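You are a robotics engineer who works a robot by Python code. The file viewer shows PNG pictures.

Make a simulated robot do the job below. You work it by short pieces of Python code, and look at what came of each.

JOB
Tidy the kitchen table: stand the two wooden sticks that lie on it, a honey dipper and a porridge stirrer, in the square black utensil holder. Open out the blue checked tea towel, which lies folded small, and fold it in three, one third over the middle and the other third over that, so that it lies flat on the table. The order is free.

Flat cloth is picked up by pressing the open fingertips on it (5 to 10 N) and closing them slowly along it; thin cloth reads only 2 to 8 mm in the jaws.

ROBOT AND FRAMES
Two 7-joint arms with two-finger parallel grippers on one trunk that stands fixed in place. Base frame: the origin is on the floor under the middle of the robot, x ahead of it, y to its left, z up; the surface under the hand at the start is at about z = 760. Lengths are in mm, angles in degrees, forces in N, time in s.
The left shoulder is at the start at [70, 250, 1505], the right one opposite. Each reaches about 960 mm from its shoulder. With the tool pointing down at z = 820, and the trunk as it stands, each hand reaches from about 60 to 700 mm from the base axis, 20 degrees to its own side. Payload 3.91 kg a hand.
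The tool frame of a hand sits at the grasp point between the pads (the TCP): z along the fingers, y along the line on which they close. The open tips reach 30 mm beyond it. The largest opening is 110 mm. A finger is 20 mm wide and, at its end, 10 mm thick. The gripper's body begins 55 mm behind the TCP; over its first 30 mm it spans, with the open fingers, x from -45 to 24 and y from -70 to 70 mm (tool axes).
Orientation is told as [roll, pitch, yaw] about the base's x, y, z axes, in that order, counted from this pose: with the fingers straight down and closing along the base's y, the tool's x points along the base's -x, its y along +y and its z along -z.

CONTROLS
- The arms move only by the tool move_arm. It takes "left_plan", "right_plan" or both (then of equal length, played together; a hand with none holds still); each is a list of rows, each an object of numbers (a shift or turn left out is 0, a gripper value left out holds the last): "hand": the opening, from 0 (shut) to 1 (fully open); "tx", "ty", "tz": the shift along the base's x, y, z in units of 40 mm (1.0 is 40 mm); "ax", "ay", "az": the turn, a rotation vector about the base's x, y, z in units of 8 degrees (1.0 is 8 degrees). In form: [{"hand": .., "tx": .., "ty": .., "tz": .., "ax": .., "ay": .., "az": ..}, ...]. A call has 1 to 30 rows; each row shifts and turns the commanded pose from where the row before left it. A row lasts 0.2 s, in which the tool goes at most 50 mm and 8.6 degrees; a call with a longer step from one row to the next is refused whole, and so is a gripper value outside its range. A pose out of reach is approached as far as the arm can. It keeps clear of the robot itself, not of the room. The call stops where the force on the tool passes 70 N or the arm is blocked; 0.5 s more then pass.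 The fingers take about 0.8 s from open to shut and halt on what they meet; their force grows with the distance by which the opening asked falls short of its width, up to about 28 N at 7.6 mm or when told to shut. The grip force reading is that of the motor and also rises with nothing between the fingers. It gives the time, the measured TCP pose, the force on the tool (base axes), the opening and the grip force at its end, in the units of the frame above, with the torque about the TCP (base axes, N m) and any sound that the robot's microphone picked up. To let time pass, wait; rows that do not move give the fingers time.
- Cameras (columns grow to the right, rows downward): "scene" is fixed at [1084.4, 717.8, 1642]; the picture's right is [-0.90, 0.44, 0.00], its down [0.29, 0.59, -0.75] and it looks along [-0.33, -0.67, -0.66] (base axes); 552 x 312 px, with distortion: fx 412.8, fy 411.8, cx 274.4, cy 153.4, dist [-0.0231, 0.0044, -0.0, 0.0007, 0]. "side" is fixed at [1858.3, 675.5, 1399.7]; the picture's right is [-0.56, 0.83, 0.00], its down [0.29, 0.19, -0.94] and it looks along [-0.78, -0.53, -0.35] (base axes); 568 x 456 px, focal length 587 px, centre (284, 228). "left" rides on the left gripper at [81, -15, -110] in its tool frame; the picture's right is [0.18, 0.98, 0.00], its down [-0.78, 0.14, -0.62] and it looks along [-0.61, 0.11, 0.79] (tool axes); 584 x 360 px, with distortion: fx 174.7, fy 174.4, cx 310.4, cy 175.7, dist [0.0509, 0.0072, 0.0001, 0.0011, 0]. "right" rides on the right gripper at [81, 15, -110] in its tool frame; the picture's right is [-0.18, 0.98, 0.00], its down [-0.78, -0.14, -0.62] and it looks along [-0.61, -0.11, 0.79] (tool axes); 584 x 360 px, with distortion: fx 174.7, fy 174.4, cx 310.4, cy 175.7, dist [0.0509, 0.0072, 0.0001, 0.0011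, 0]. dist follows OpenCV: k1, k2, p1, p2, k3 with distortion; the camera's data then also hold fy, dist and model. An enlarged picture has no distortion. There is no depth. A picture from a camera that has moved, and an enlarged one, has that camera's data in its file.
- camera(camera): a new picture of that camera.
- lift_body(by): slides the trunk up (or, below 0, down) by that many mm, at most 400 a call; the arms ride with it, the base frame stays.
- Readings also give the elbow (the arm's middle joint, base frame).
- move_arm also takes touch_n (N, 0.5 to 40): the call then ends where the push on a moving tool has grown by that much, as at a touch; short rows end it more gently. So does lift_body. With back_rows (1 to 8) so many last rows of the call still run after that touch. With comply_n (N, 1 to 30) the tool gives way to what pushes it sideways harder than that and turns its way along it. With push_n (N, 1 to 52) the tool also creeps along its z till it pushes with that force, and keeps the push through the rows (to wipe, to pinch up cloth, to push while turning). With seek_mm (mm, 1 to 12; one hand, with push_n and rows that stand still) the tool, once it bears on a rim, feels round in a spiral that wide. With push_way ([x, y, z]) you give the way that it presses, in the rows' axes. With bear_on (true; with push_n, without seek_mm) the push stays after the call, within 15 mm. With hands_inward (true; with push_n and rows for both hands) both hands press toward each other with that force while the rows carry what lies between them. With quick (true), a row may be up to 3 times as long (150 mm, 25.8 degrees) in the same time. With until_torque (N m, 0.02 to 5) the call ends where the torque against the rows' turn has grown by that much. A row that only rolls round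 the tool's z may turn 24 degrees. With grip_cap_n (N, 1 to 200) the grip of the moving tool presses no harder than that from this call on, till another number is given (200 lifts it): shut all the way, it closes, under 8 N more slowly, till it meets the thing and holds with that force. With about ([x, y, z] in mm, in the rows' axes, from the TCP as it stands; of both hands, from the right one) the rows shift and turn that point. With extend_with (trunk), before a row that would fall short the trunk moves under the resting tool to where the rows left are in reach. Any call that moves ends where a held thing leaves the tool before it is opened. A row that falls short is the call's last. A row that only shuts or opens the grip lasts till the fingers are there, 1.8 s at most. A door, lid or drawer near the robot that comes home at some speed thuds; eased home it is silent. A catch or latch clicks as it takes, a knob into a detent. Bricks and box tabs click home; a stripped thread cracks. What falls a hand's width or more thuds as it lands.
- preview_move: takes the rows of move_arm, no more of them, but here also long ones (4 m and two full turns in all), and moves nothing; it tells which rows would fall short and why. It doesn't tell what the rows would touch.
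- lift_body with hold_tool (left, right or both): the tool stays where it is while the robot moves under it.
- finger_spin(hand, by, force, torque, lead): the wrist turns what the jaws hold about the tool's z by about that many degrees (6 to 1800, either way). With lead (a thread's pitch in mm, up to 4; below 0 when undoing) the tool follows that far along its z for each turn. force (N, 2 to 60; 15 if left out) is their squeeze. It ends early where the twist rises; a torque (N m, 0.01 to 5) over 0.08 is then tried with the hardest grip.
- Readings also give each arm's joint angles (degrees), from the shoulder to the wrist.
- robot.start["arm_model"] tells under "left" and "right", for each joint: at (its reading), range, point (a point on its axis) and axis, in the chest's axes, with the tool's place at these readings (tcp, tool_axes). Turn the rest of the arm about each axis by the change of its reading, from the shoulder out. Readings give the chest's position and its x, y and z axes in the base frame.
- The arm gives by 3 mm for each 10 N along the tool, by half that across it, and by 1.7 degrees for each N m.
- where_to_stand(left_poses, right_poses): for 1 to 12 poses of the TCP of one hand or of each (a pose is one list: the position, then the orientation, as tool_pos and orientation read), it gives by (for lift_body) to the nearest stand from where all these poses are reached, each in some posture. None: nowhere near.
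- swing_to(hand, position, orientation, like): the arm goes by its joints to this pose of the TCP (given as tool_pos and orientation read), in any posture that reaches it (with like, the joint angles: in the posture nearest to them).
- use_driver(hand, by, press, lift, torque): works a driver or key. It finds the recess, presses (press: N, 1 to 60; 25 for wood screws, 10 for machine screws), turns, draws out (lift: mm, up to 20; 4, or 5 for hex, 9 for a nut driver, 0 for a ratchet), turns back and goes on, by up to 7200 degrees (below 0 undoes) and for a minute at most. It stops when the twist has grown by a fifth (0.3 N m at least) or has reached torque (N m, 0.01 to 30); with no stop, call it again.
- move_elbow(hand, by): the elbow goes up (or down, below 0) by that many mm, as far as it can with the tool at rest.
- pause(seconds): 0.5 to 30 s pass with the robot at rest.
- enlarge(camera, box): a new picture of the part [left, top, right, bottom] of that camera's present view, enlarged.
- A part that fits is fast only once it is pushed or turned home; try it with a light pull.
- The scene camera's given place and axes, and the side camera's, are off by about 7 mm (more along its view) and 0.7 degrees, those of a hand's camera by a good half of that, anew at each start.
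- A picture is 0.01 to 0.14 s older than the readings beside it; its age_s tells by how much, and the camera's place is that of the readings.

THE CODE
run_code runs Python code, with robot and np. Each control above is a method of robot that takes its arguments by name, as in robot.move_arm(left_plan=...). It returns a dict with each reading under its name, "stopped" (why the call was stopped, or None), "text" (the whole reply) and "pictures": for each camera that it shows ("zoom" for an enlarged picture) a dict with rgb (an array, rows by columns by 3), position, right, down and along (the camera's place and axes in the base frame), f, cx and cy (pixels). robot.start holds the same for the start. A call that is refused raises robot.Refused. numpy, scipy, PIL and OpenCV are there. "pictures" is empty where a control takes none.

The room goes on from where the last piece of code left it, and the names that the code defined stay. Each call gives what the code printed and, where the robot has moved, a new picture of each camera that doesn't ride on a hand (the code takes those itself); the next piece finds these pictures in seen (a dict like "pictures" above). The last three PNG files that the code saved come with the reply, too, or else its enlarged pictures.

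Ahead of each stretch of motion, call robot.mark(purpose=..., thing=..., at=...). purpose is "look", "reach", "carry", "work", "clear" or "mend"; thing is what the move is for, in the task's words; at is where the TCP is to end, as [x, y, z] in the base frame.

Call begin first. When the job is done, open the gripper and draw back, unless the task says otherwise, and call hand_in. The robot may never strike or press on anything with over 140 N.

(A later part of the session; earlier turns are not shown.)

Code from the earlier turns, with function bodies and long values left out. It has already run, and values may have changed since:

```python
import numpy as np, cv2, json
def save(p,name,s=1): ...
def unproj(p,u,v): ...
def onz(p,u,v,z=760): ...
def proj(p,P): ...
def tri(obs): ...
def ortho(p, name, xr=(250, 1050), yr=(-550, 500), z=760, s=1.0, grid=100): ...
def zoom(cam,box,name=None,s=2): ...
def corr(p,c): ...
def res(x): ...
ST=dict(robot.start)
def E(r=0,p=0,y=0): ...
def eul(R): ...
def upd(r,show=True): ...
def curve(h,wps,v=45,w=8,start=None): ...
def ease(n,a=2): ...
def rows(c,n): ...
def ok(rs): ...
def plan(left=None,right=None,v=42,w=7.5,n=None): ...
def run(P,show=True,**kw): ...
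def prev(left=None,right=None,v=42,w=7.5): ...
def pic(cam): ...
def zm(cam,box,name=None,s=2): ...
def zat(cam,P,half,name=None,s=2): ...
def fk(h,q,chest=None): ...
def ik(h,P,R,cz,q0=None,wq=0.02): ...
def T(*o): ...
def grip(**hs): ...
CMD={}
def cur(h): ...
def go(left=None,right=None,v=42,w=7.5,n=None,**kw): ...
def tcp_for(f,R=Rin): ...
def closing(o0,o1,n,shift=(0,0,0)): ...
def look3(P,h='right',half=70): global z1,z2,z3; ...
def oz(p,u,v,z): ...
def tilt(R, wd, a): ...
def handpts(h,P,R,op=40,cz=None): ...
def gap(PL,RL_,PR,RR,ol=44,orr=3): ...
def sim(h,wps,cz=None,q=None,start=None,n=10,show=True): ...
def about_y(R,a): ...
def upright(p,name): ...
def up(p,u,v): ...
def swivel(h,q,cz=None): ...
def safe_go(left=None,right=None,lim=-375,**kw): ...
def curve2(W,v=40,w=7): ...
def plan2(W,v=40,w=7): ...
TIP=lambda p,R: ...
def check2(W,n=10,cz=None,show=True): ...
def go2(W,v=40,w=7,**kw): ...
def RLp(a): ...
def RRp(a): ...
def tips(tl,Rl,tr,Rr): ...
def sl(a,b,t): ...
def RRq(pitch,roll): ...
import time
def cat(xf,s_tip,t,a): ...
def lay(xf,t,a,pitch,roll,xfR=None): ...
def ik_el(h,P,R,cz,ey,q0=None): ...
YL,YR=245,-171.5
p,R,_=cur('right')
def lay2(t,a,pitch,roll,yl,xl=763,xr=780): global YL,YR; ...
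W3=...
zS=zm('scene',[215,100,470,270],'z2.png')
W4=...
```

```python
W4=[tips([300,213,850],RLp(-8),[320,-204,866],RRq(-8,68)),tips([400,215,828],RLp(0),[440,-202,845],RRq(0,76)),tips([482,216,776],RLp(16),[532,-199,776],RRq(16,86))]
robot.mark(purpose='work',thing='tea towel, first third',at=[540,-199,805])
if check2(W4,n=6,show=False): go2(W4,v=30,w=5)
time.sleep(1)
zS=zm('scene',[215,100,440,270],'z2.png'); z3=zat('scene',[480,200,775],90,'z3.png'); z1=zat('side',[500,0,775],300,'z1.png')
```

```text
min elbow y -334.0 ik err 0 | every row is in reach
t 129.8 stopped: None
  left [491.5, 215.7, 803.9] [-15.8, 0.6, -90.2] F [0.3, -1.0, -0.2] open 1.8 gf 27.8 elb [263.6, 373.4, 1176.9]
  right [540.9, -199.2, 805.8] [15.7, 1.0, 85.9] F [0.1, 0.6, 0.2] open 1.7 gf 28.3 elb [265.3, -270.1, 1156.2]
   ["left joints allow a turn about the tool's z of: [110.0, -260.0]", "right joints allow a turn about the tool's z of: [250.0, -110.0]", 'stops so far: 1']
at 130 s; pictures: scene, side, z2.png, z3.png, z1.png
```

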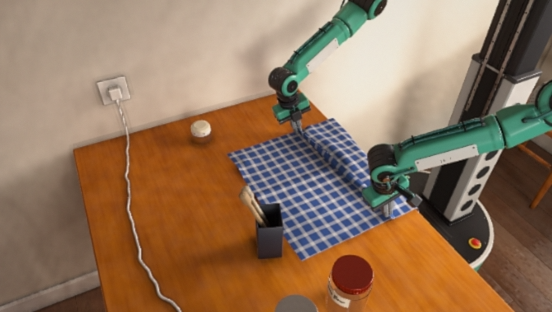

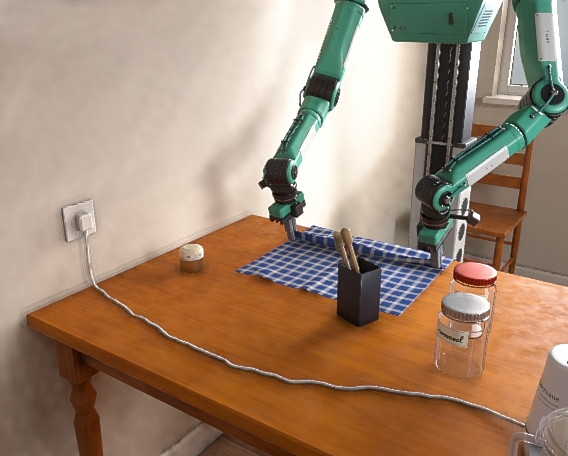

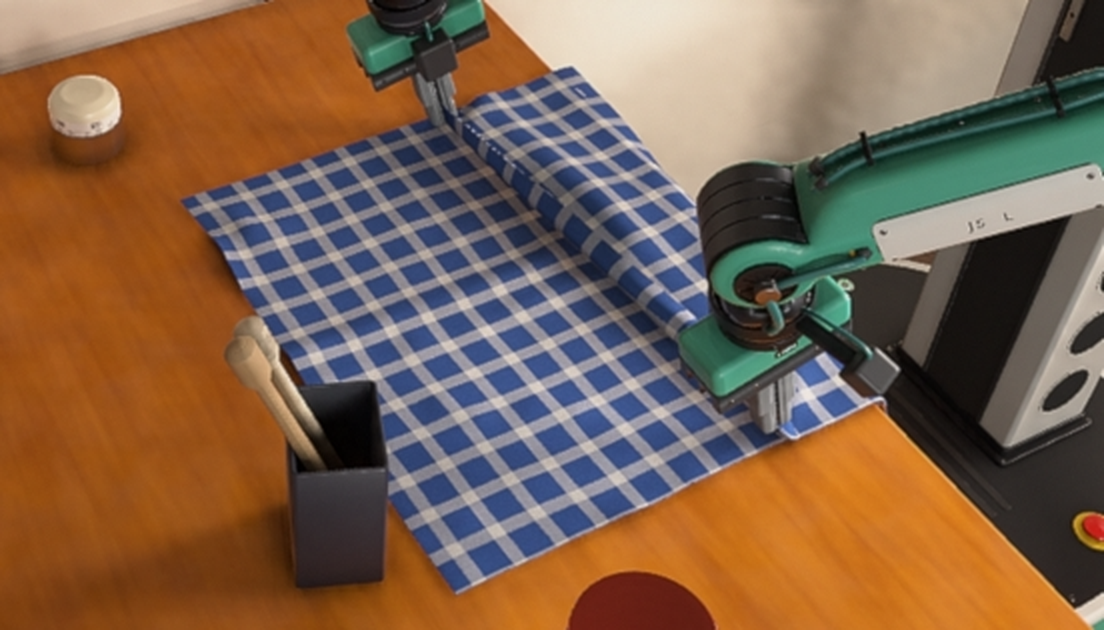

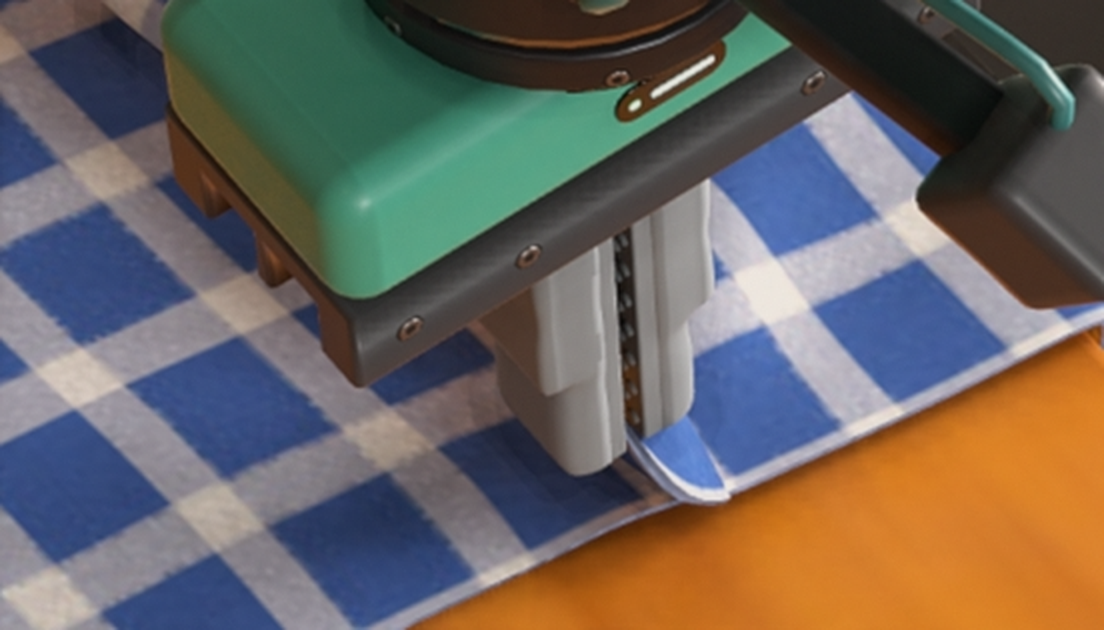

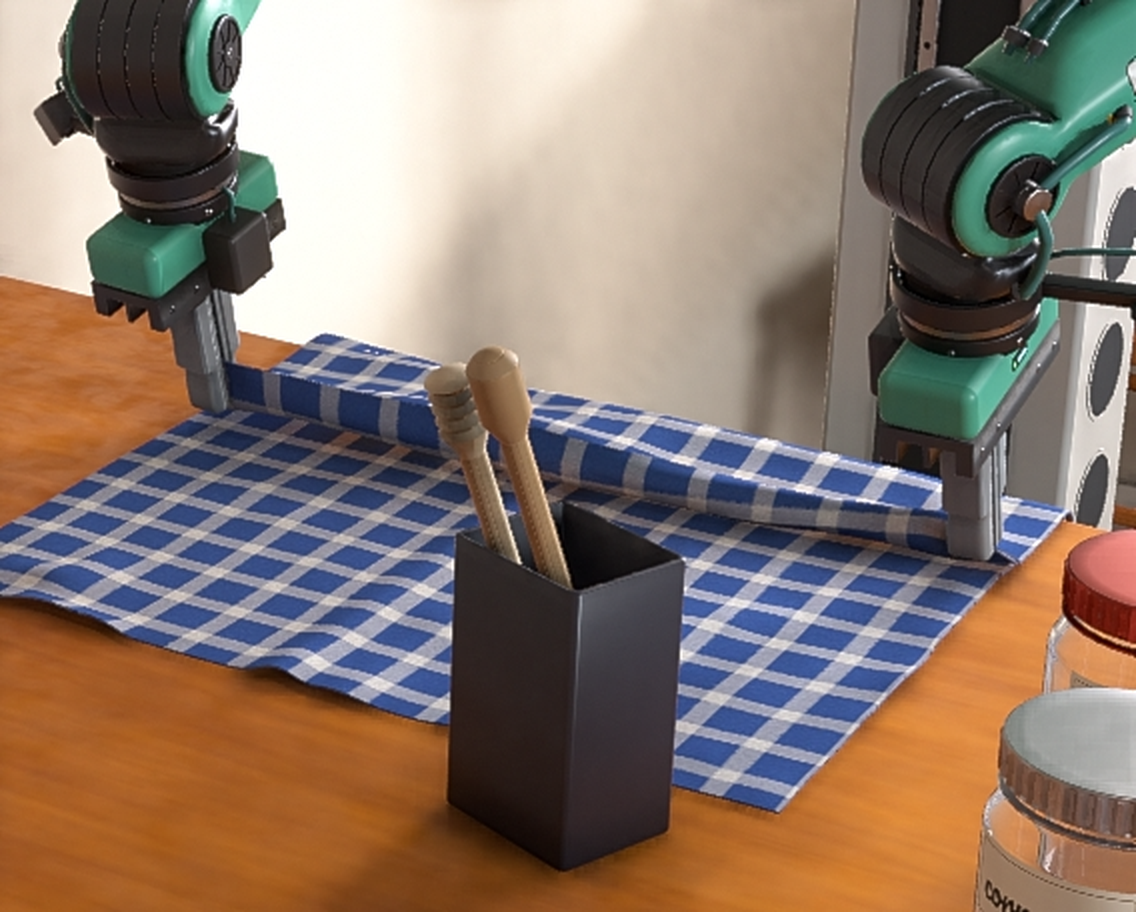

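```python
robot.mark(purpose='clear',thing='tea towel, first third',at=[520,214,802])
go2([tips([486,215,770],RLp(12),[536,-200,770],RRq(12,87))],v=8)
def wp(t,R,o): return (np.array(t,float)-R.apply([0,0,-30]),R,o)
go(left=[wp([514,215,772],RLp(4),0.55)],right=[wp([560,-200,772],RRq(4,87),0.55)],n=5)
time.sleep(1)
zS=zm('scene',[215,100,440,270],'z2.png'); z3=zat('left',[510,190,770],90,'z3.png'); z1=zat('side',[500,0,775],300,'z1.png')
```

```text
t 130.5 stopped: None
  left [493.8, 214.7, 799.4] [-12.0, 0.5, -90.2] F [0.2, -1.0, -0.1] open 1.8 gf 28.6 elb [258.5, 379.1, 1177.0]
  right [541.9, -202.2, 799.8] [11.7, 0.4, 87.1] F [-0.6, 0.5, 0.7] open 1.7 gf 28.0 elb [257.5, -272.2, 1151.7]
   ["left joints allow a turn about the tool's z of: [120.0, -260.0]", "right joints allow a turn about the tool's z of: [210.0, -110.0]", 'stops so far: 1']
t 132.6 stopped: None
  left [518.8, 215.4, 802.2] [-4.0, 0.2, -90.1] F [-0.9, 0.1, 0.1] open 61.2 gf 0.0 elb [255.9, 382.7, 1180.1]
  right [563.1, -199.3, 801.5] [3.8, 0.1, 87.0] F [0.3, 0.2, -0.8] open 60.8 gf 0.0 elb [241.5, -281.1, 1147.4]
   ["left joints allow a turn about the tool's z of: [120.0, -260.0]", "right joints allow a turn about the tool's z of: [160.0, -110.0]", 'stops so far: 1']
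at 133 s; pictures: scene, side, z2.png, z3.png, z1.png
```

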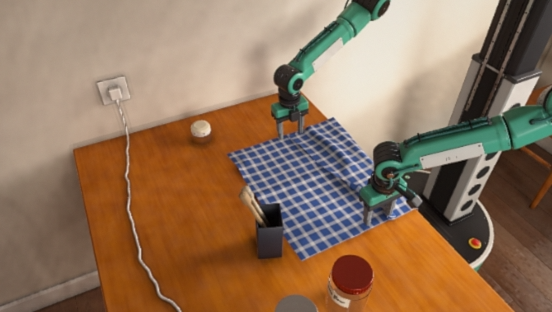

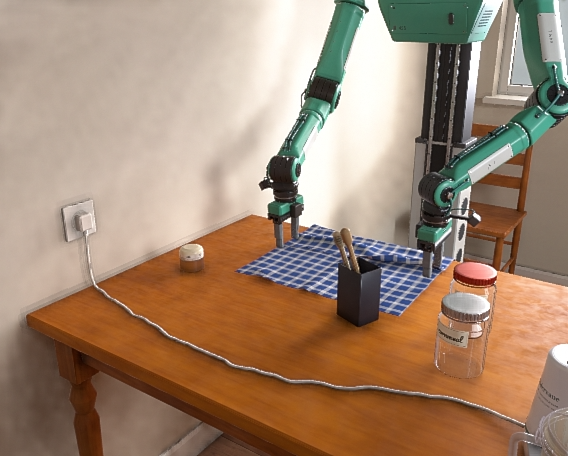

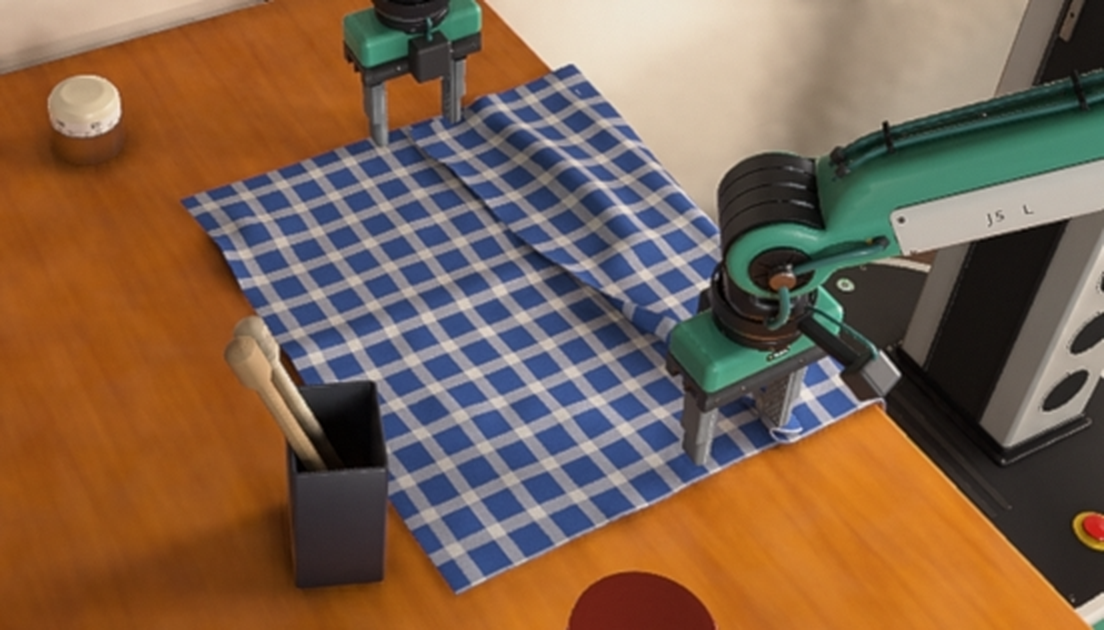

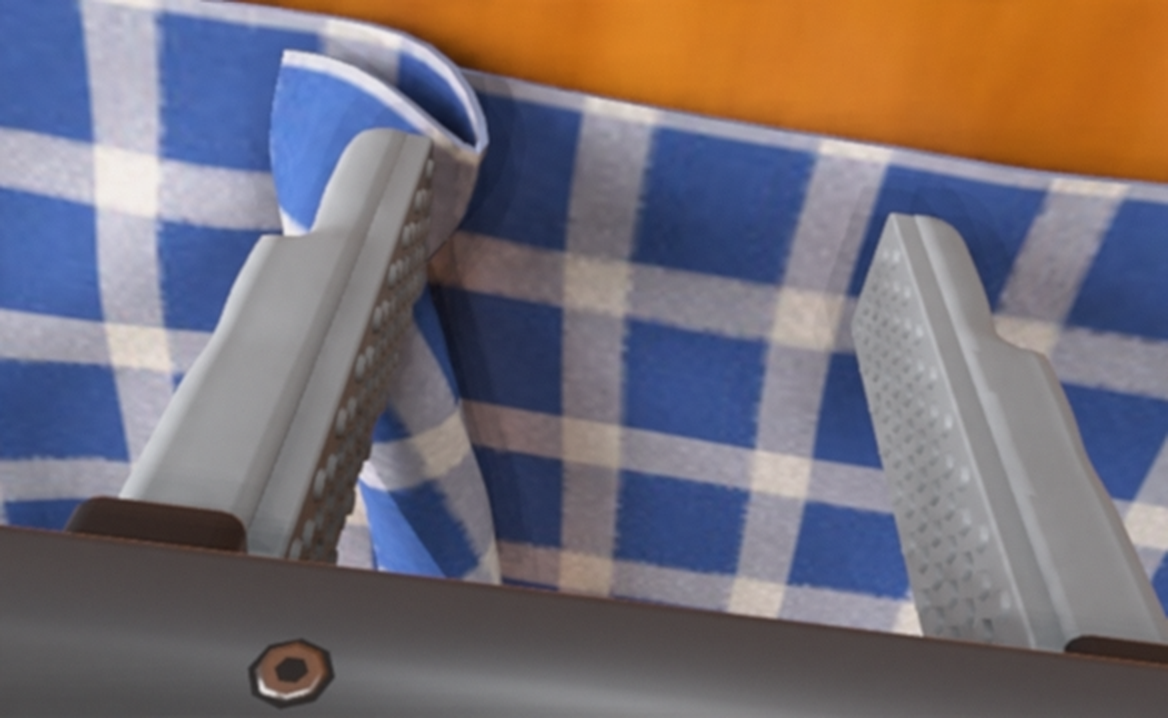

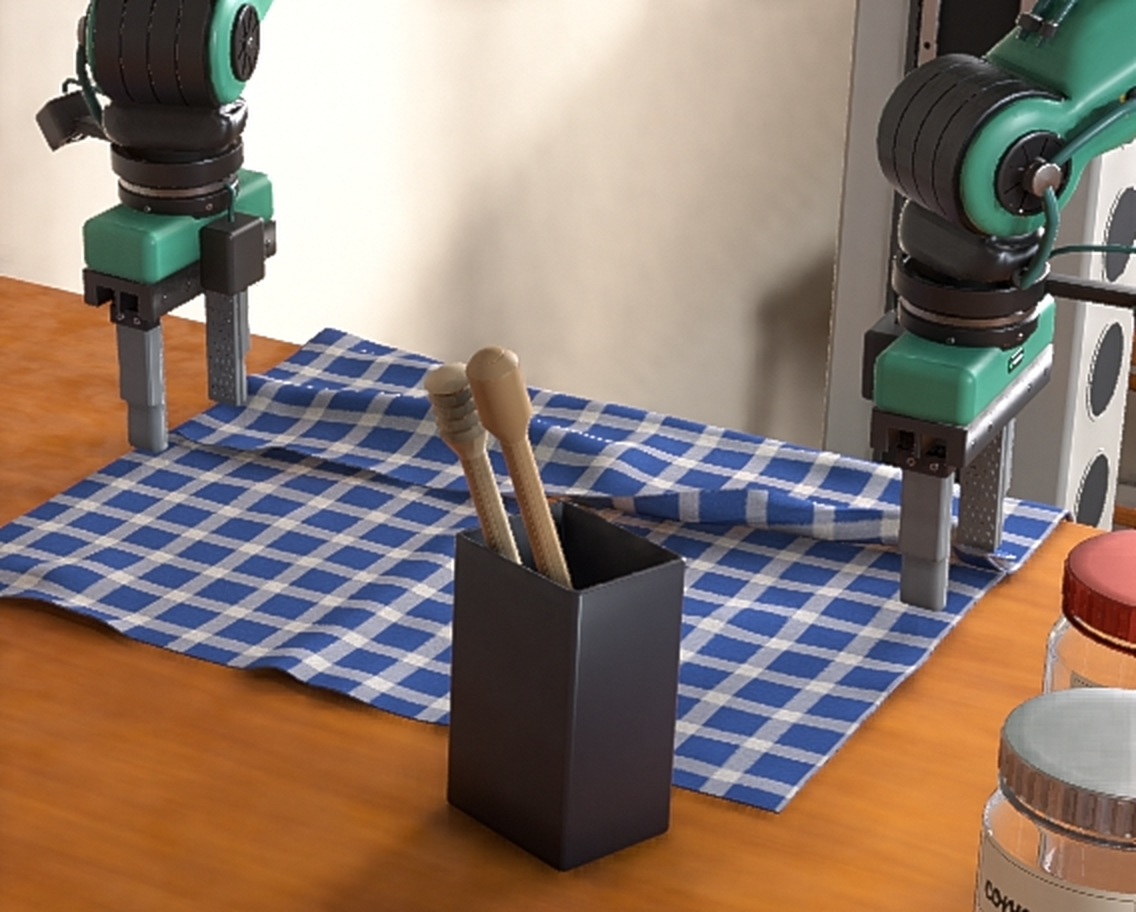

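```python
go(left=[wp([550,215,773],RLp(2),0.55),wp([585,215,782],RLp(0),0.55),wp([610,212,830],RLp(0),0.5)],right=[wp([575,-200,800],RRq(2,84),0.5),wp([620,-198,850],RRq(0,70),0.45)],v=18,w=4)
time.sleep(1)
zS=zm('scene',[215,100,440,270],'z2.png'); z1=zat('side',[500,0,775],300,'z1.png'); ortho(pic('left'),'o1.png',xr=(330,850),yr=(-300,330),z=763,s=1.7,grid=50)
```

```text
t 135.0 stopped: None
  left [611.4, 212.2, 859.3] [0.1, 0.4, -90.2] F [-0.8, -0.2, -0.1] open 56.0 gf 0.0 elb [305.6, 365.0, 1204.7]
  right [621.9, -197.3, 880.1] [0.1, 0.0, 69.7] F [0.1, 0.8, 0.3] open 50.1 gf 0.0 elb [260.9, -277.6, 1155.2]
   ["left joints allow a turn about the tool's z of: [120.0, -260.0]", "right joints allow a turn about the tool's z of: [130.0, -130.0]", 'stops so far: 1']
at 135 s; pictures: scene, side, z2.png, z1.png, o1.png
```

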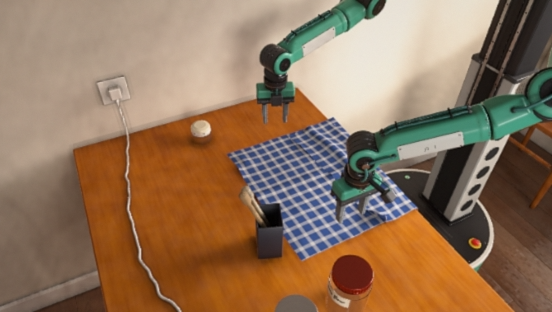

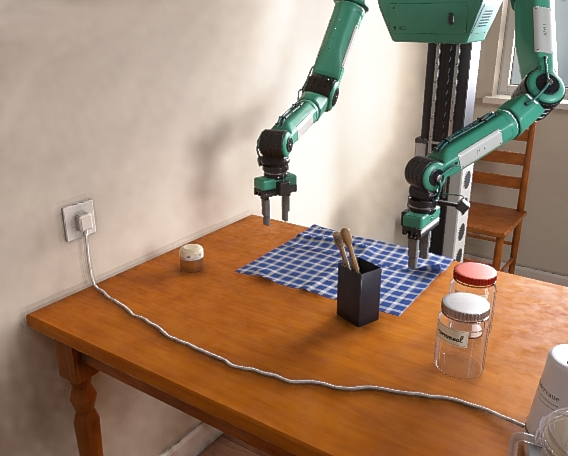

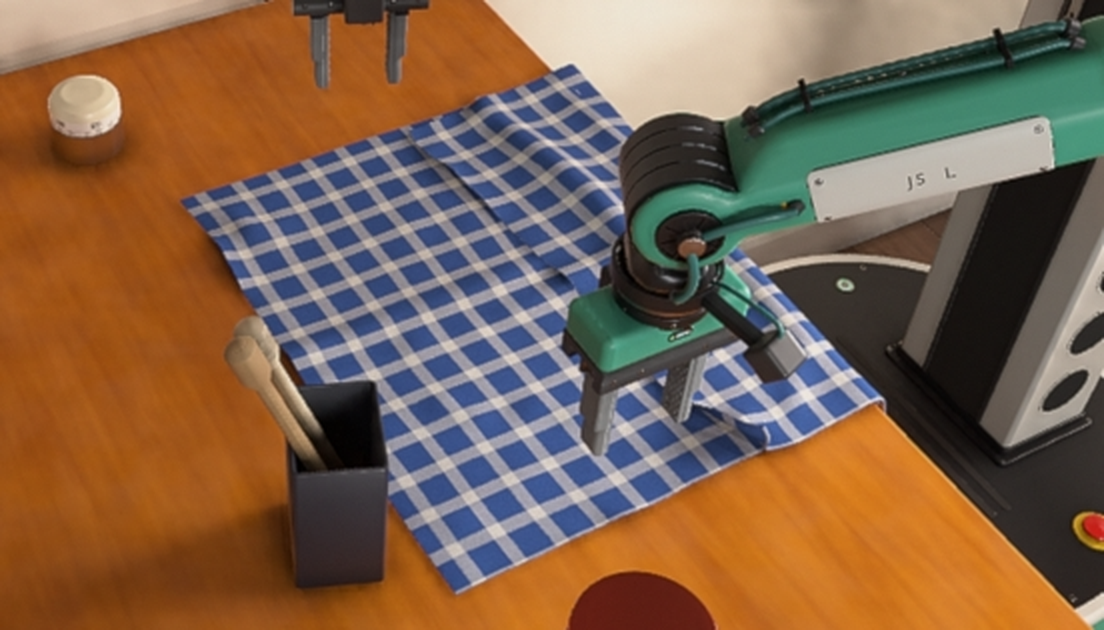

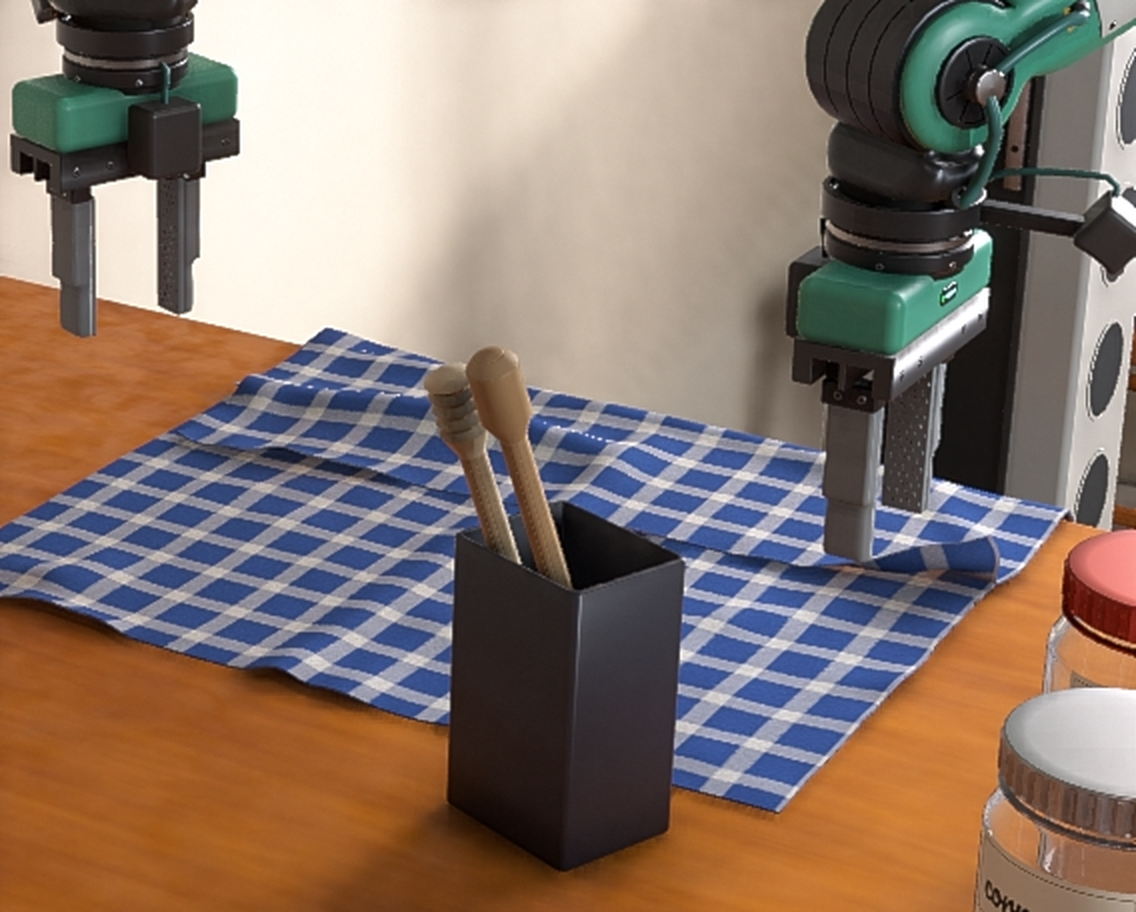

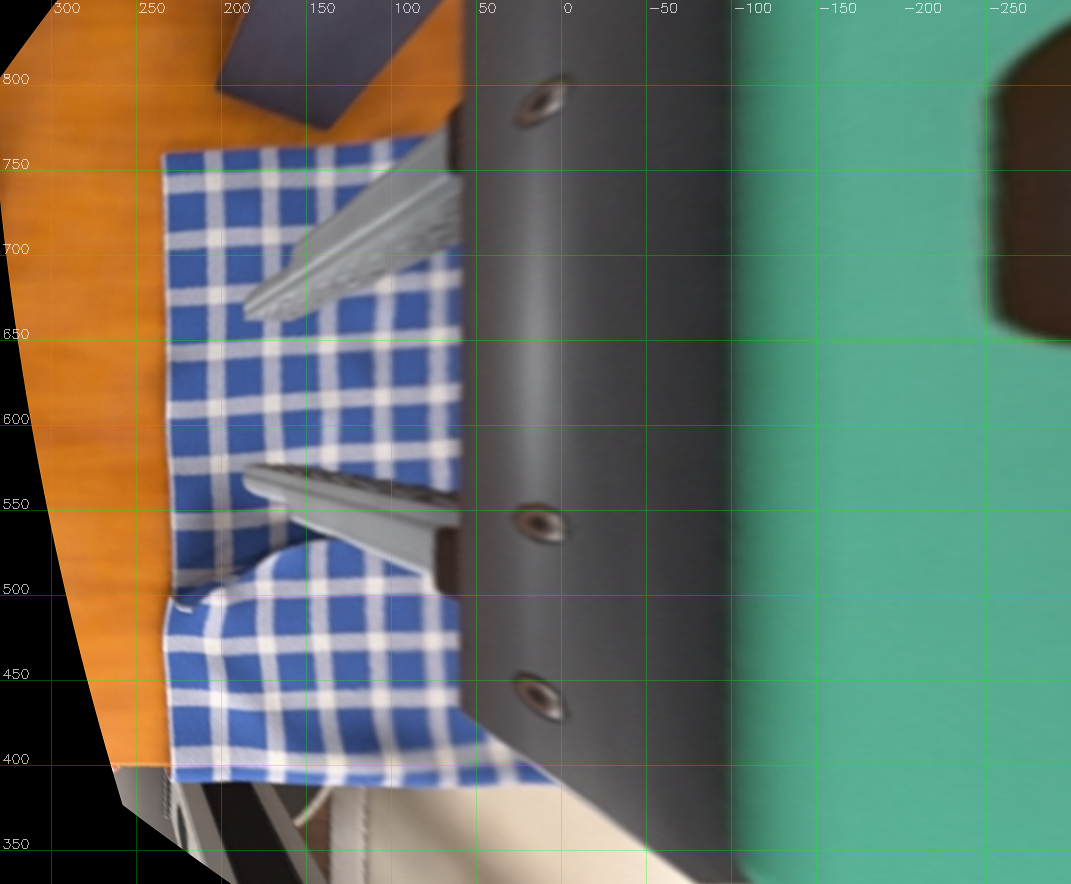

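```python
ortho(zS,'o1.png',xr=(330,850),yr=(-300,330),z=763,s=1.7,grid=50)
z2=zat('scene',[500,205,770],60,'z2.png'); z3=zat('side',[500,205,770],70,'z3.png')
```

```text
at 135 s; pictures: o1.png, z2.png, z3.png
```

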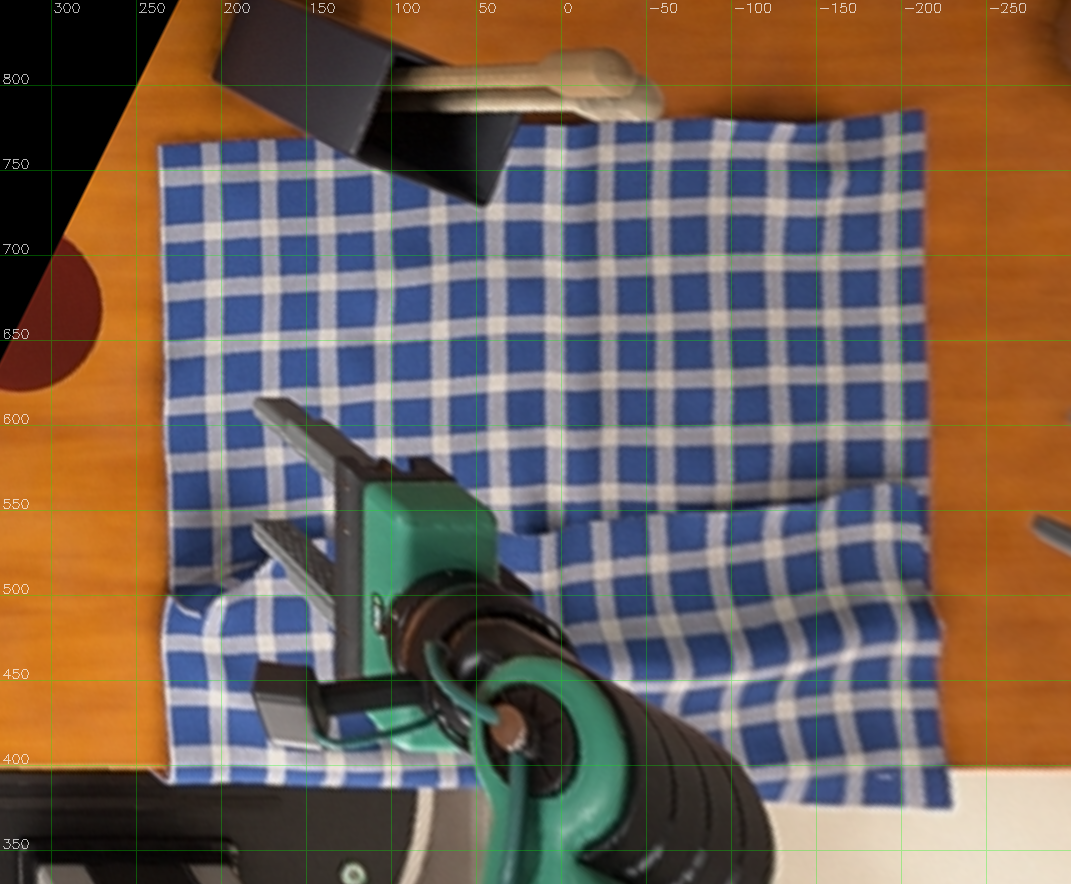

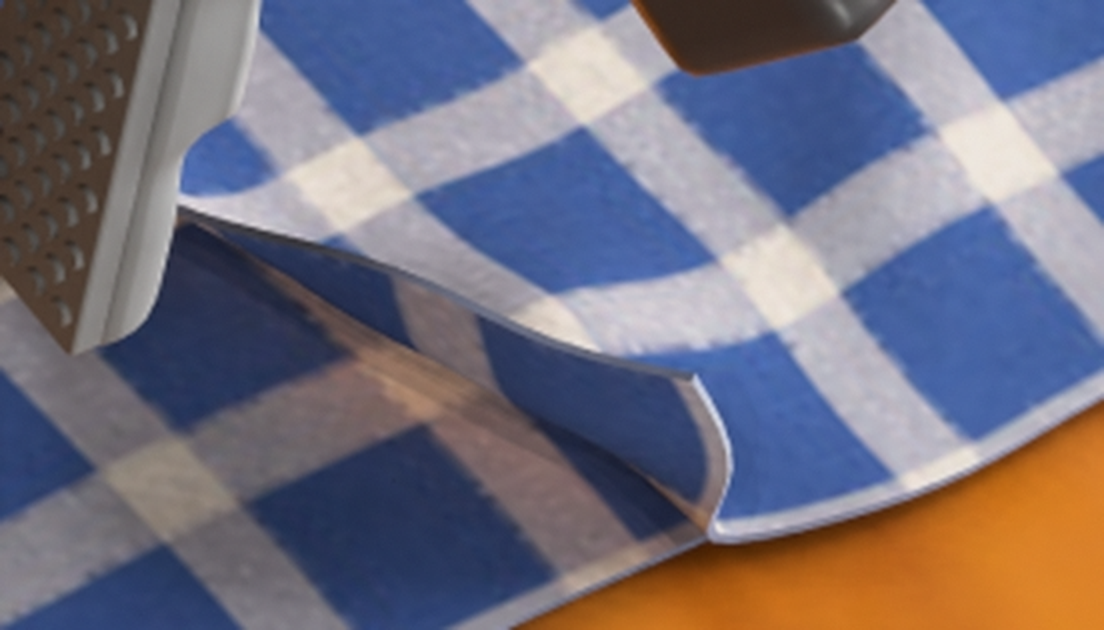

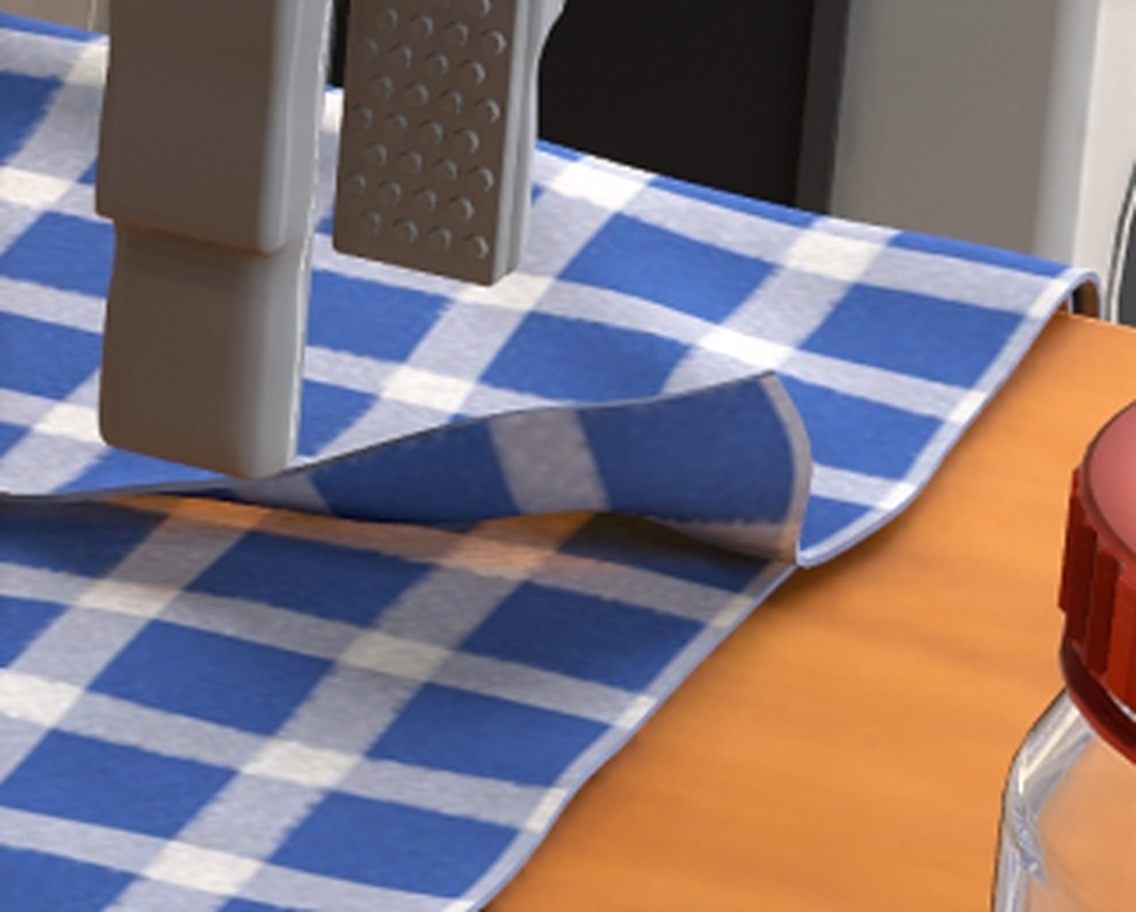

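```python
robot.mark(purpose='mend',thing='tea towel, curled corner',at=[562,217,793])
R_=RLp(0)
go(left=[wp([540,216,812],R_),wp([512,217,785],R_),wp([514,217,768],R_),wp([530,217,766],R_),wp([549,217,765],R_)],v=20)
go(left=[wp([550,217,759],R_)],v=2,touch_n=2)
z0=ST['left_tool_pos'][2]
run({'left_plan':[dict(tx=0.1,tz=-0.01),dict(tx=0.1),dict(tx=0.1)]}); CMD.pop('left',None)
go(left=[wp([575,216,790],R_),wp([610,214,830],R_)],v=25)
time.sleep(1)
z2=zat('scene',[520,195,770],90,'z2.png'); ortho(pic('left'),'o1.png',xr=(330,850),yr=(-300,330),z=763,s=1.7,grid=50); z3=zat('side',[500,0,775],300,'z3.png')
```

```text
Traceback (most recent call last):
  File "code69", line 4, in <module>
    go(left=[wp([540,216,812],R_),wp([512,217,785],R_),wp([514,217,768],R_),wp([530,217,766],R_),wp([549,217,765],R_)],v=20)
             ~~^^^^^^^^^^^^^^^^^^
TypeError: wp() missing 1 required positional argument: 'o'
at 135 s; pictures: none, as the robot has not moved
```

```python
def wp(t,R,o=None): return (np.array(t,float)-R.apply([0,0,-30]),R,o)
robot.mark(purpose='mend',thing='tea towel, curled corner',at=[562,217,793])
R_=RLp(0)
go(left=[wp([540,216,812],R_),wp([512,217,785],R_),wp([514,217,768],R_),wp([530,217,766],R_),wp([549,217,765],R_)],v=20)
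go(left=[wp([550,217,759],R_)],v=2,touch_n=2)
run({'left_plan':[dict(tx=0.1,tz=-0.01),dict(tx=0.1),dict(tx=0.1)]}); CMD.pop('left',None)
go(left=[wp([570,216,790],R_),wp([610,214,830],R_)],v=25)
time.sleep(1)
z2=zat('scene',[520,195,770],90,'z2.png'); ortho(pic('left'),'o1.png',xr=(330,850),yr=(-300,330),z=763,s=1.7,grid=50); z3=zat('side',[500,0,775],300,'z3.png')
```

```text
t 137.5 stopped: None
  left [550.4, 218.4, 794.4] [0.0, 0.4, -90.2] F [-1.2, 0.3, 0.2] open 56.0 gf 0.0 elb [268.1, 370.9, 1179.9]
  right [622.6, -197.6, 880.5] [0.1, 0.0, 69.7] F [-0.1, 0.2, 0.5] open 50.1 gf 0.0 elb [264.1, -274.5, 1155.2]
   ["left joints allow a turn about the tool's z of: [120.0, -260.0]", 'stops so far: 1']
t 138.9 stopped: stopped in row 5 (left hand): the force on the tool changed by as much as was asked; the commanded pose now lies on the row's line, as far along as the tool got
  left [551.3, 218.4, 793.5] [-0.1, 0.3, -90.1] F [-0.1, -0.3, 1.4] open 52.0 gf 0.0 elb [272.3, 367.5, 1177.7]
  right [622.9, -197.4, 880.6] [0.1, 0.0, 69.7] F [-0.1, 0.3, 0.1] open 50.1 gf 0.1 elb [265.6, -277.4, 1156.7]
   ["left joints allow a turn about the tool's z of: [120.0, -260.0]", 'stops so far: 1', "stopped in row 5 (left hand): the force on the tool changed by as much as was asked; the commanded pose now lies on the row's line, as far along as the tool got"]
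t 140.0 stopped: None
  left [563.4, 217.6, 792.4] [0.0, 0.4, -90.1] F [-2.0, 0.2, 3.3] open 55.3 gf 1.0 elb [278.0, 357.9, 1182.9]
  right [622.6, -197.7, 880.5] [0.1, 0.0, 69.7] F [0.8, -0.9, -0.5] open 50.1 gf 0.0 elb [265.6, -277.4, 1156.7]
   ["left joints allow a turn about the tool's z of: [120.0, -260.0]", 'stops so far: 1']
t 141.8 stopped: None
  left [608.7, 213.2, 860.3] [-0.2, -0.1, -90.1] F [0.2, -0.2, -0.8] open 55.0 gf 0.2 elb [306.7, 370.9, 1204.7]
  right [622.6, -197.5, 880.5] [0.1, 0.0, 69.7] F [-0.2, 0.9, 0.3] open 50.1 gf 0.0 elb [264.8, -278.3, 1155.4]
   ["left joints allow a turn about the tool's z of: [120.0, -260.0]", 'stops so far: 1']
at 142 s; pictures: scene, side, z2.png, o1.png, z3.png
```

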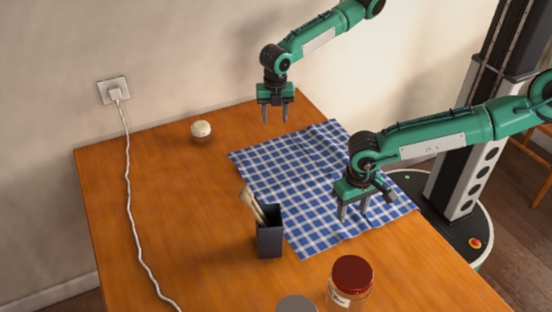

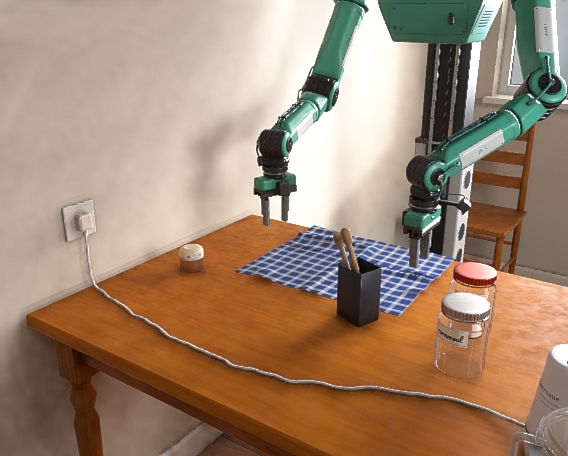

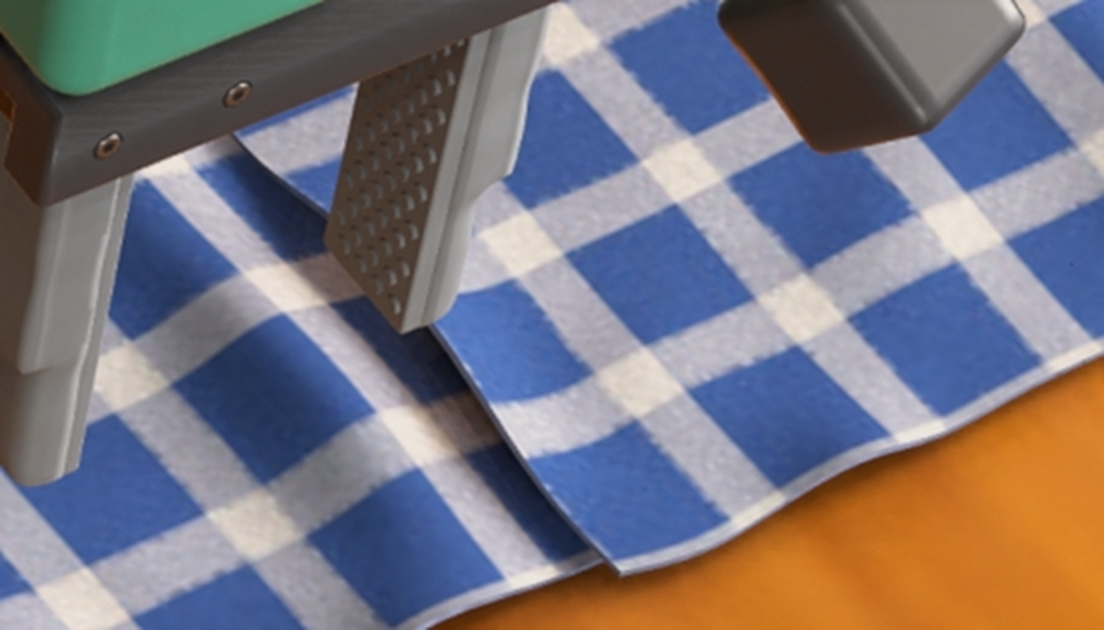

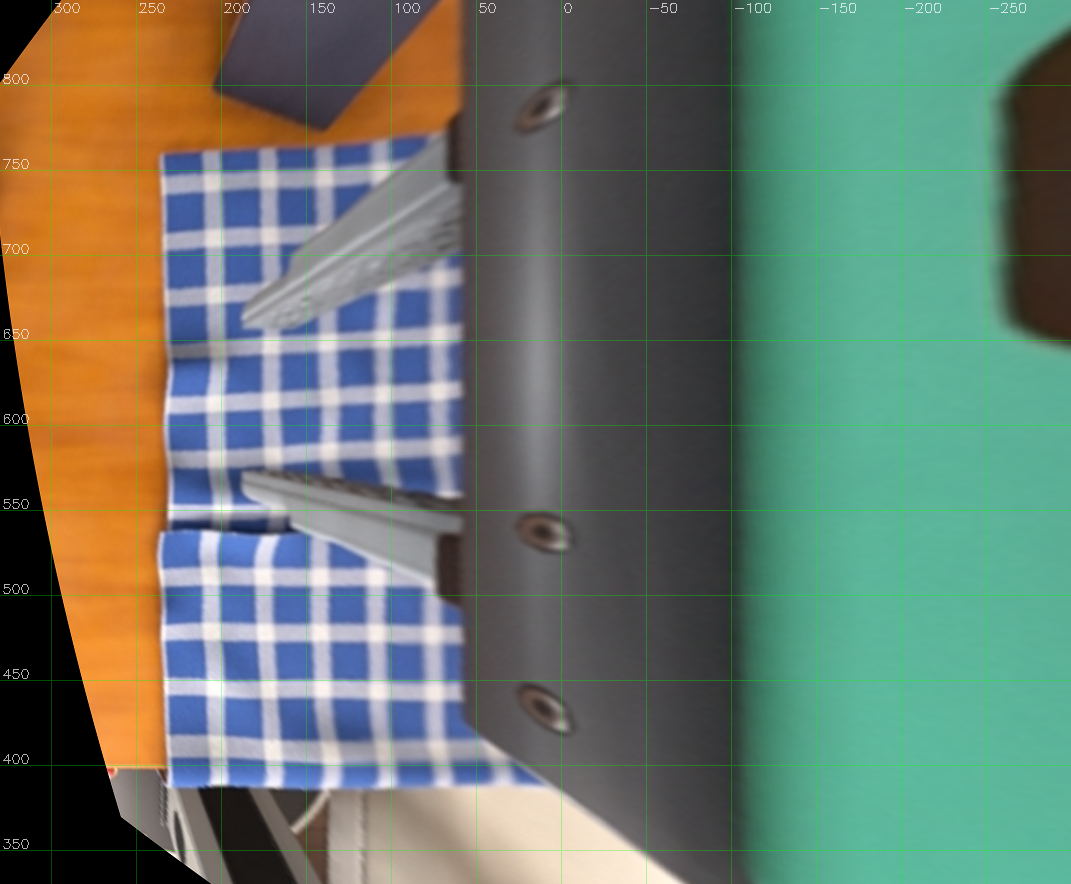

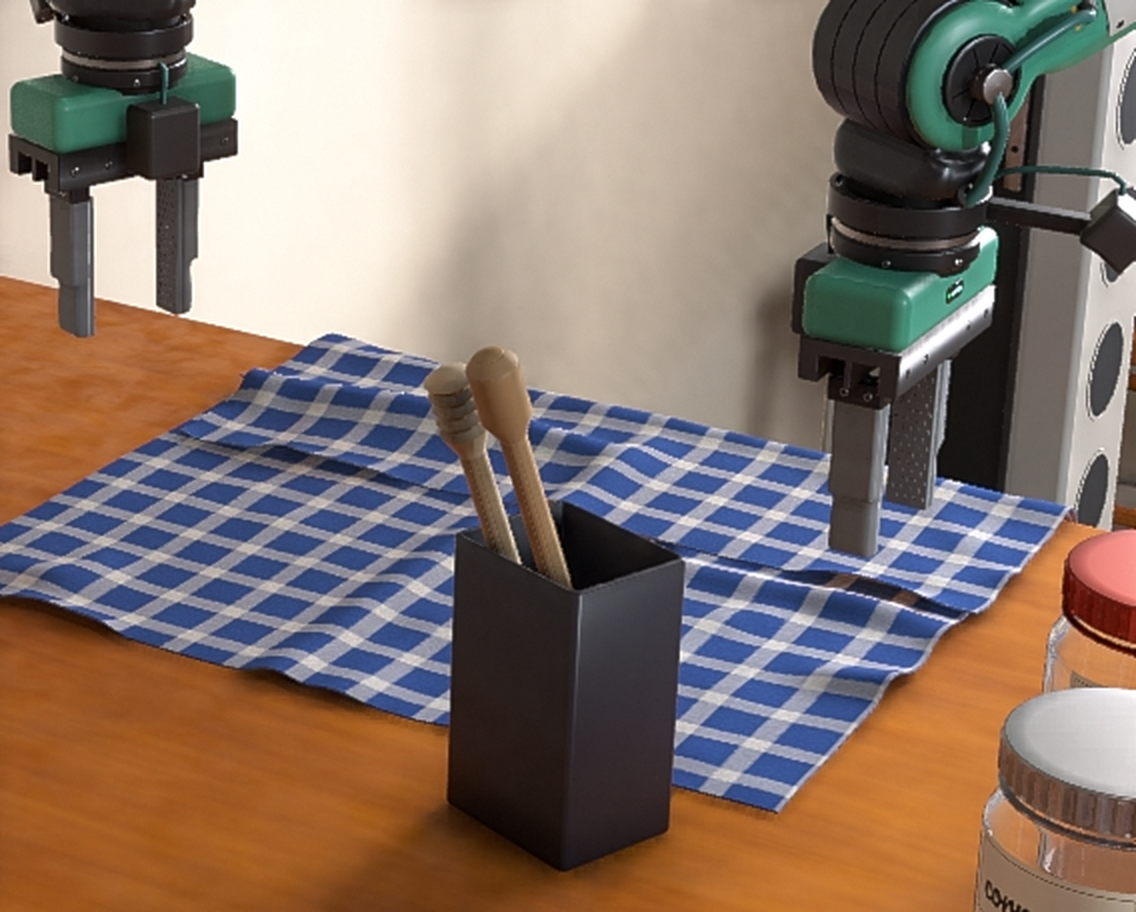

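```python
print({k:v for k,v in ST.items() if k not in ('pictures','text')})
zS=zm('scene',[215,100,440,270]); ortho(zS,'o1.png',xr=(330,850),yr=(-300,330),z=763,s=1.7,grid=50)
```

```text
{'stopped': None, 't': 141.8, 'left_tool_pos': [608.7, 213.2, 860.3], 'left_orientation': [-0.2, -0.1, -90.1], 'left_ft_force': [0.2, -0.2, -0.8], 'left_moment': [-0.01, -0.04, -0.03], 'left_opening': 55.0, 'left_grip_force': 0.2, 'left_joint angles': [36.3, 19.7, -58.1, 55.0, 44.0, -68.3, -60.4], 'left_elbow': [306.7, 370.9, 1204.7], 'right_tool_pos': [622.6, -197.5, 880.5], 'right_orientation': [0.1, 0.0, 69.7], 'right_ft_force': [-0.2, 0.9, 0.3], 'right_moment': [-0.02, -0.01, -0.01], 'right_opening': 50.1, 'right_grip_force': 0.0, 'right_joint angles': [26.5, 4.7, -19.1, 55.8, 12.5, -79.9, -56.6], 'right_elbow': [264.8, -278.3, 1155.4], 'trunk travel left (down, up)': [-939.0, 1.0], 'chest position': [6.0, 0.7, 1503.1], 'chest axes': [[1.0, 0.0, -0.0038], [0.0, 1.0, -0.0003], [0.0038, 0.0003, 1.0]], 'arm_model': {'left': {'at': [20.95, 27.6, -48.96, 98.77, 33.59, -91.99, 47.04], 'range': [[-66.0, 170.0], [-23.0, 147.0], [-147.0, 147.0], [2.0, 144.0], [-164.0, 164.0], [-115.0, 115.0], [-172.0, 172.0]], 'point': [[66.0, 174.7, 0.5], [66.0, 250.3, 0.5], [104.3, 305.8, -98.8], [208.4, 422.2, -332.1], [297.6, 342.7, -344.3], [469.0, 158.8, -334.8], [469.2, 158.8, -389.8]], 'axis': [[0.0, -1.0, 0.0002], [0.933, 0.0001, 0.36], [-0.319, -0.4632, 0.8269], [-0.5942, -0.582, -0.5552], [-0.6812, 0.7312, -0.0375], [-0.7316, -0.6817, -0.0028], [-0.0039, 0.0, 1.0]], 'slides': [False, False, False, False, False, False, False], 'tcp': [469.7, 158.7, -524.8], 'tool_axes': [[-1.0, -0.0002, -0.0039], [-0.0002, 1.0, 0.0], [0.0039, 0.0, -1.0]]}, 'right': {'at': [2.38, 20.65, -8.55, 106.32, 21.47, -104.5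, 13.91], 'range': [[-66.0, 170.0], [-23.0, 147.0], [-147.0, 147.0], [2.0, 144.0], [-164.0, 164.0], [-115.0, 115.0], [-172.0, 172.0]], 'point': [[66.0, -174.1, 0.5], [66.0, -249.7, 0.6], [71.0, -292.1, -111.6], [102.3, -388.1, -373.5], [219.8, -366.5, -361.4], [456.0, -308.0, -297.4], [456.3, -308.0, -352.4]], 'axis': [[0.0, -1.0, 0.0002], [-0.999, 0.0, -0.0442], [0.0413, -0.3528, -0.9348], [0.1332, -0.9253, 0.3551], [0.9387, 0.2327, 0.2543], [0.2403, -0.9707, 0.0012], [0.0042, -0.0002, -1.0]], 'slides': [False, False, False, False, False, False, False], 'tcp': [456.8, -308.0, -487.4], 'tool_axes': [[-1.0, 0.0001, -0.0042], [0.0001, 1.0, -0.0002], [0.0042, -0.0002, -1.0]]}}, "left joints allow a turn about the tool's z of": [120.0, -260.0], 'left_mean force': [0.17, -0.03, -0.67], 'right_mean force': [-0.12, 0.21, -0.07], 'stopped in row 6 (left hand)': "the force on the tool changed by as much as was asked; the commanded pose now lies on the row's line, as far along as the tool got", "right joints allow a turn about the tool's z of": [130.0, -130.0], 'stopped in row 7 (right hand)': "the force on the tool changed by as much as was asked; the commanded pose now lies on the row's line, as far along as the tool got", 'stopped in row 7 (left hand)': "the force on the tool changed by as much as was asked; the commanded pose now lies on the row's line, as far along as the tool got", 'the right forearm leant on something, up to 32 N': '', 'stops so far': 1, 'stopped in row 5 (right hand)': 'the arm was blocked (forearm on something outside); the commanded pose is now the measured one', 'right hand out of reach, approached as far as the arm can': 'row 1', 'the right forearm leant on something, up to 10 N': '', 'stopped in row 5 (left hand)': "the force on the tool changed by as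 much as was asked; the commanded pose now lies on the row's line, as far along as the tool got"}
at 142 s; pictures: o1.png
```

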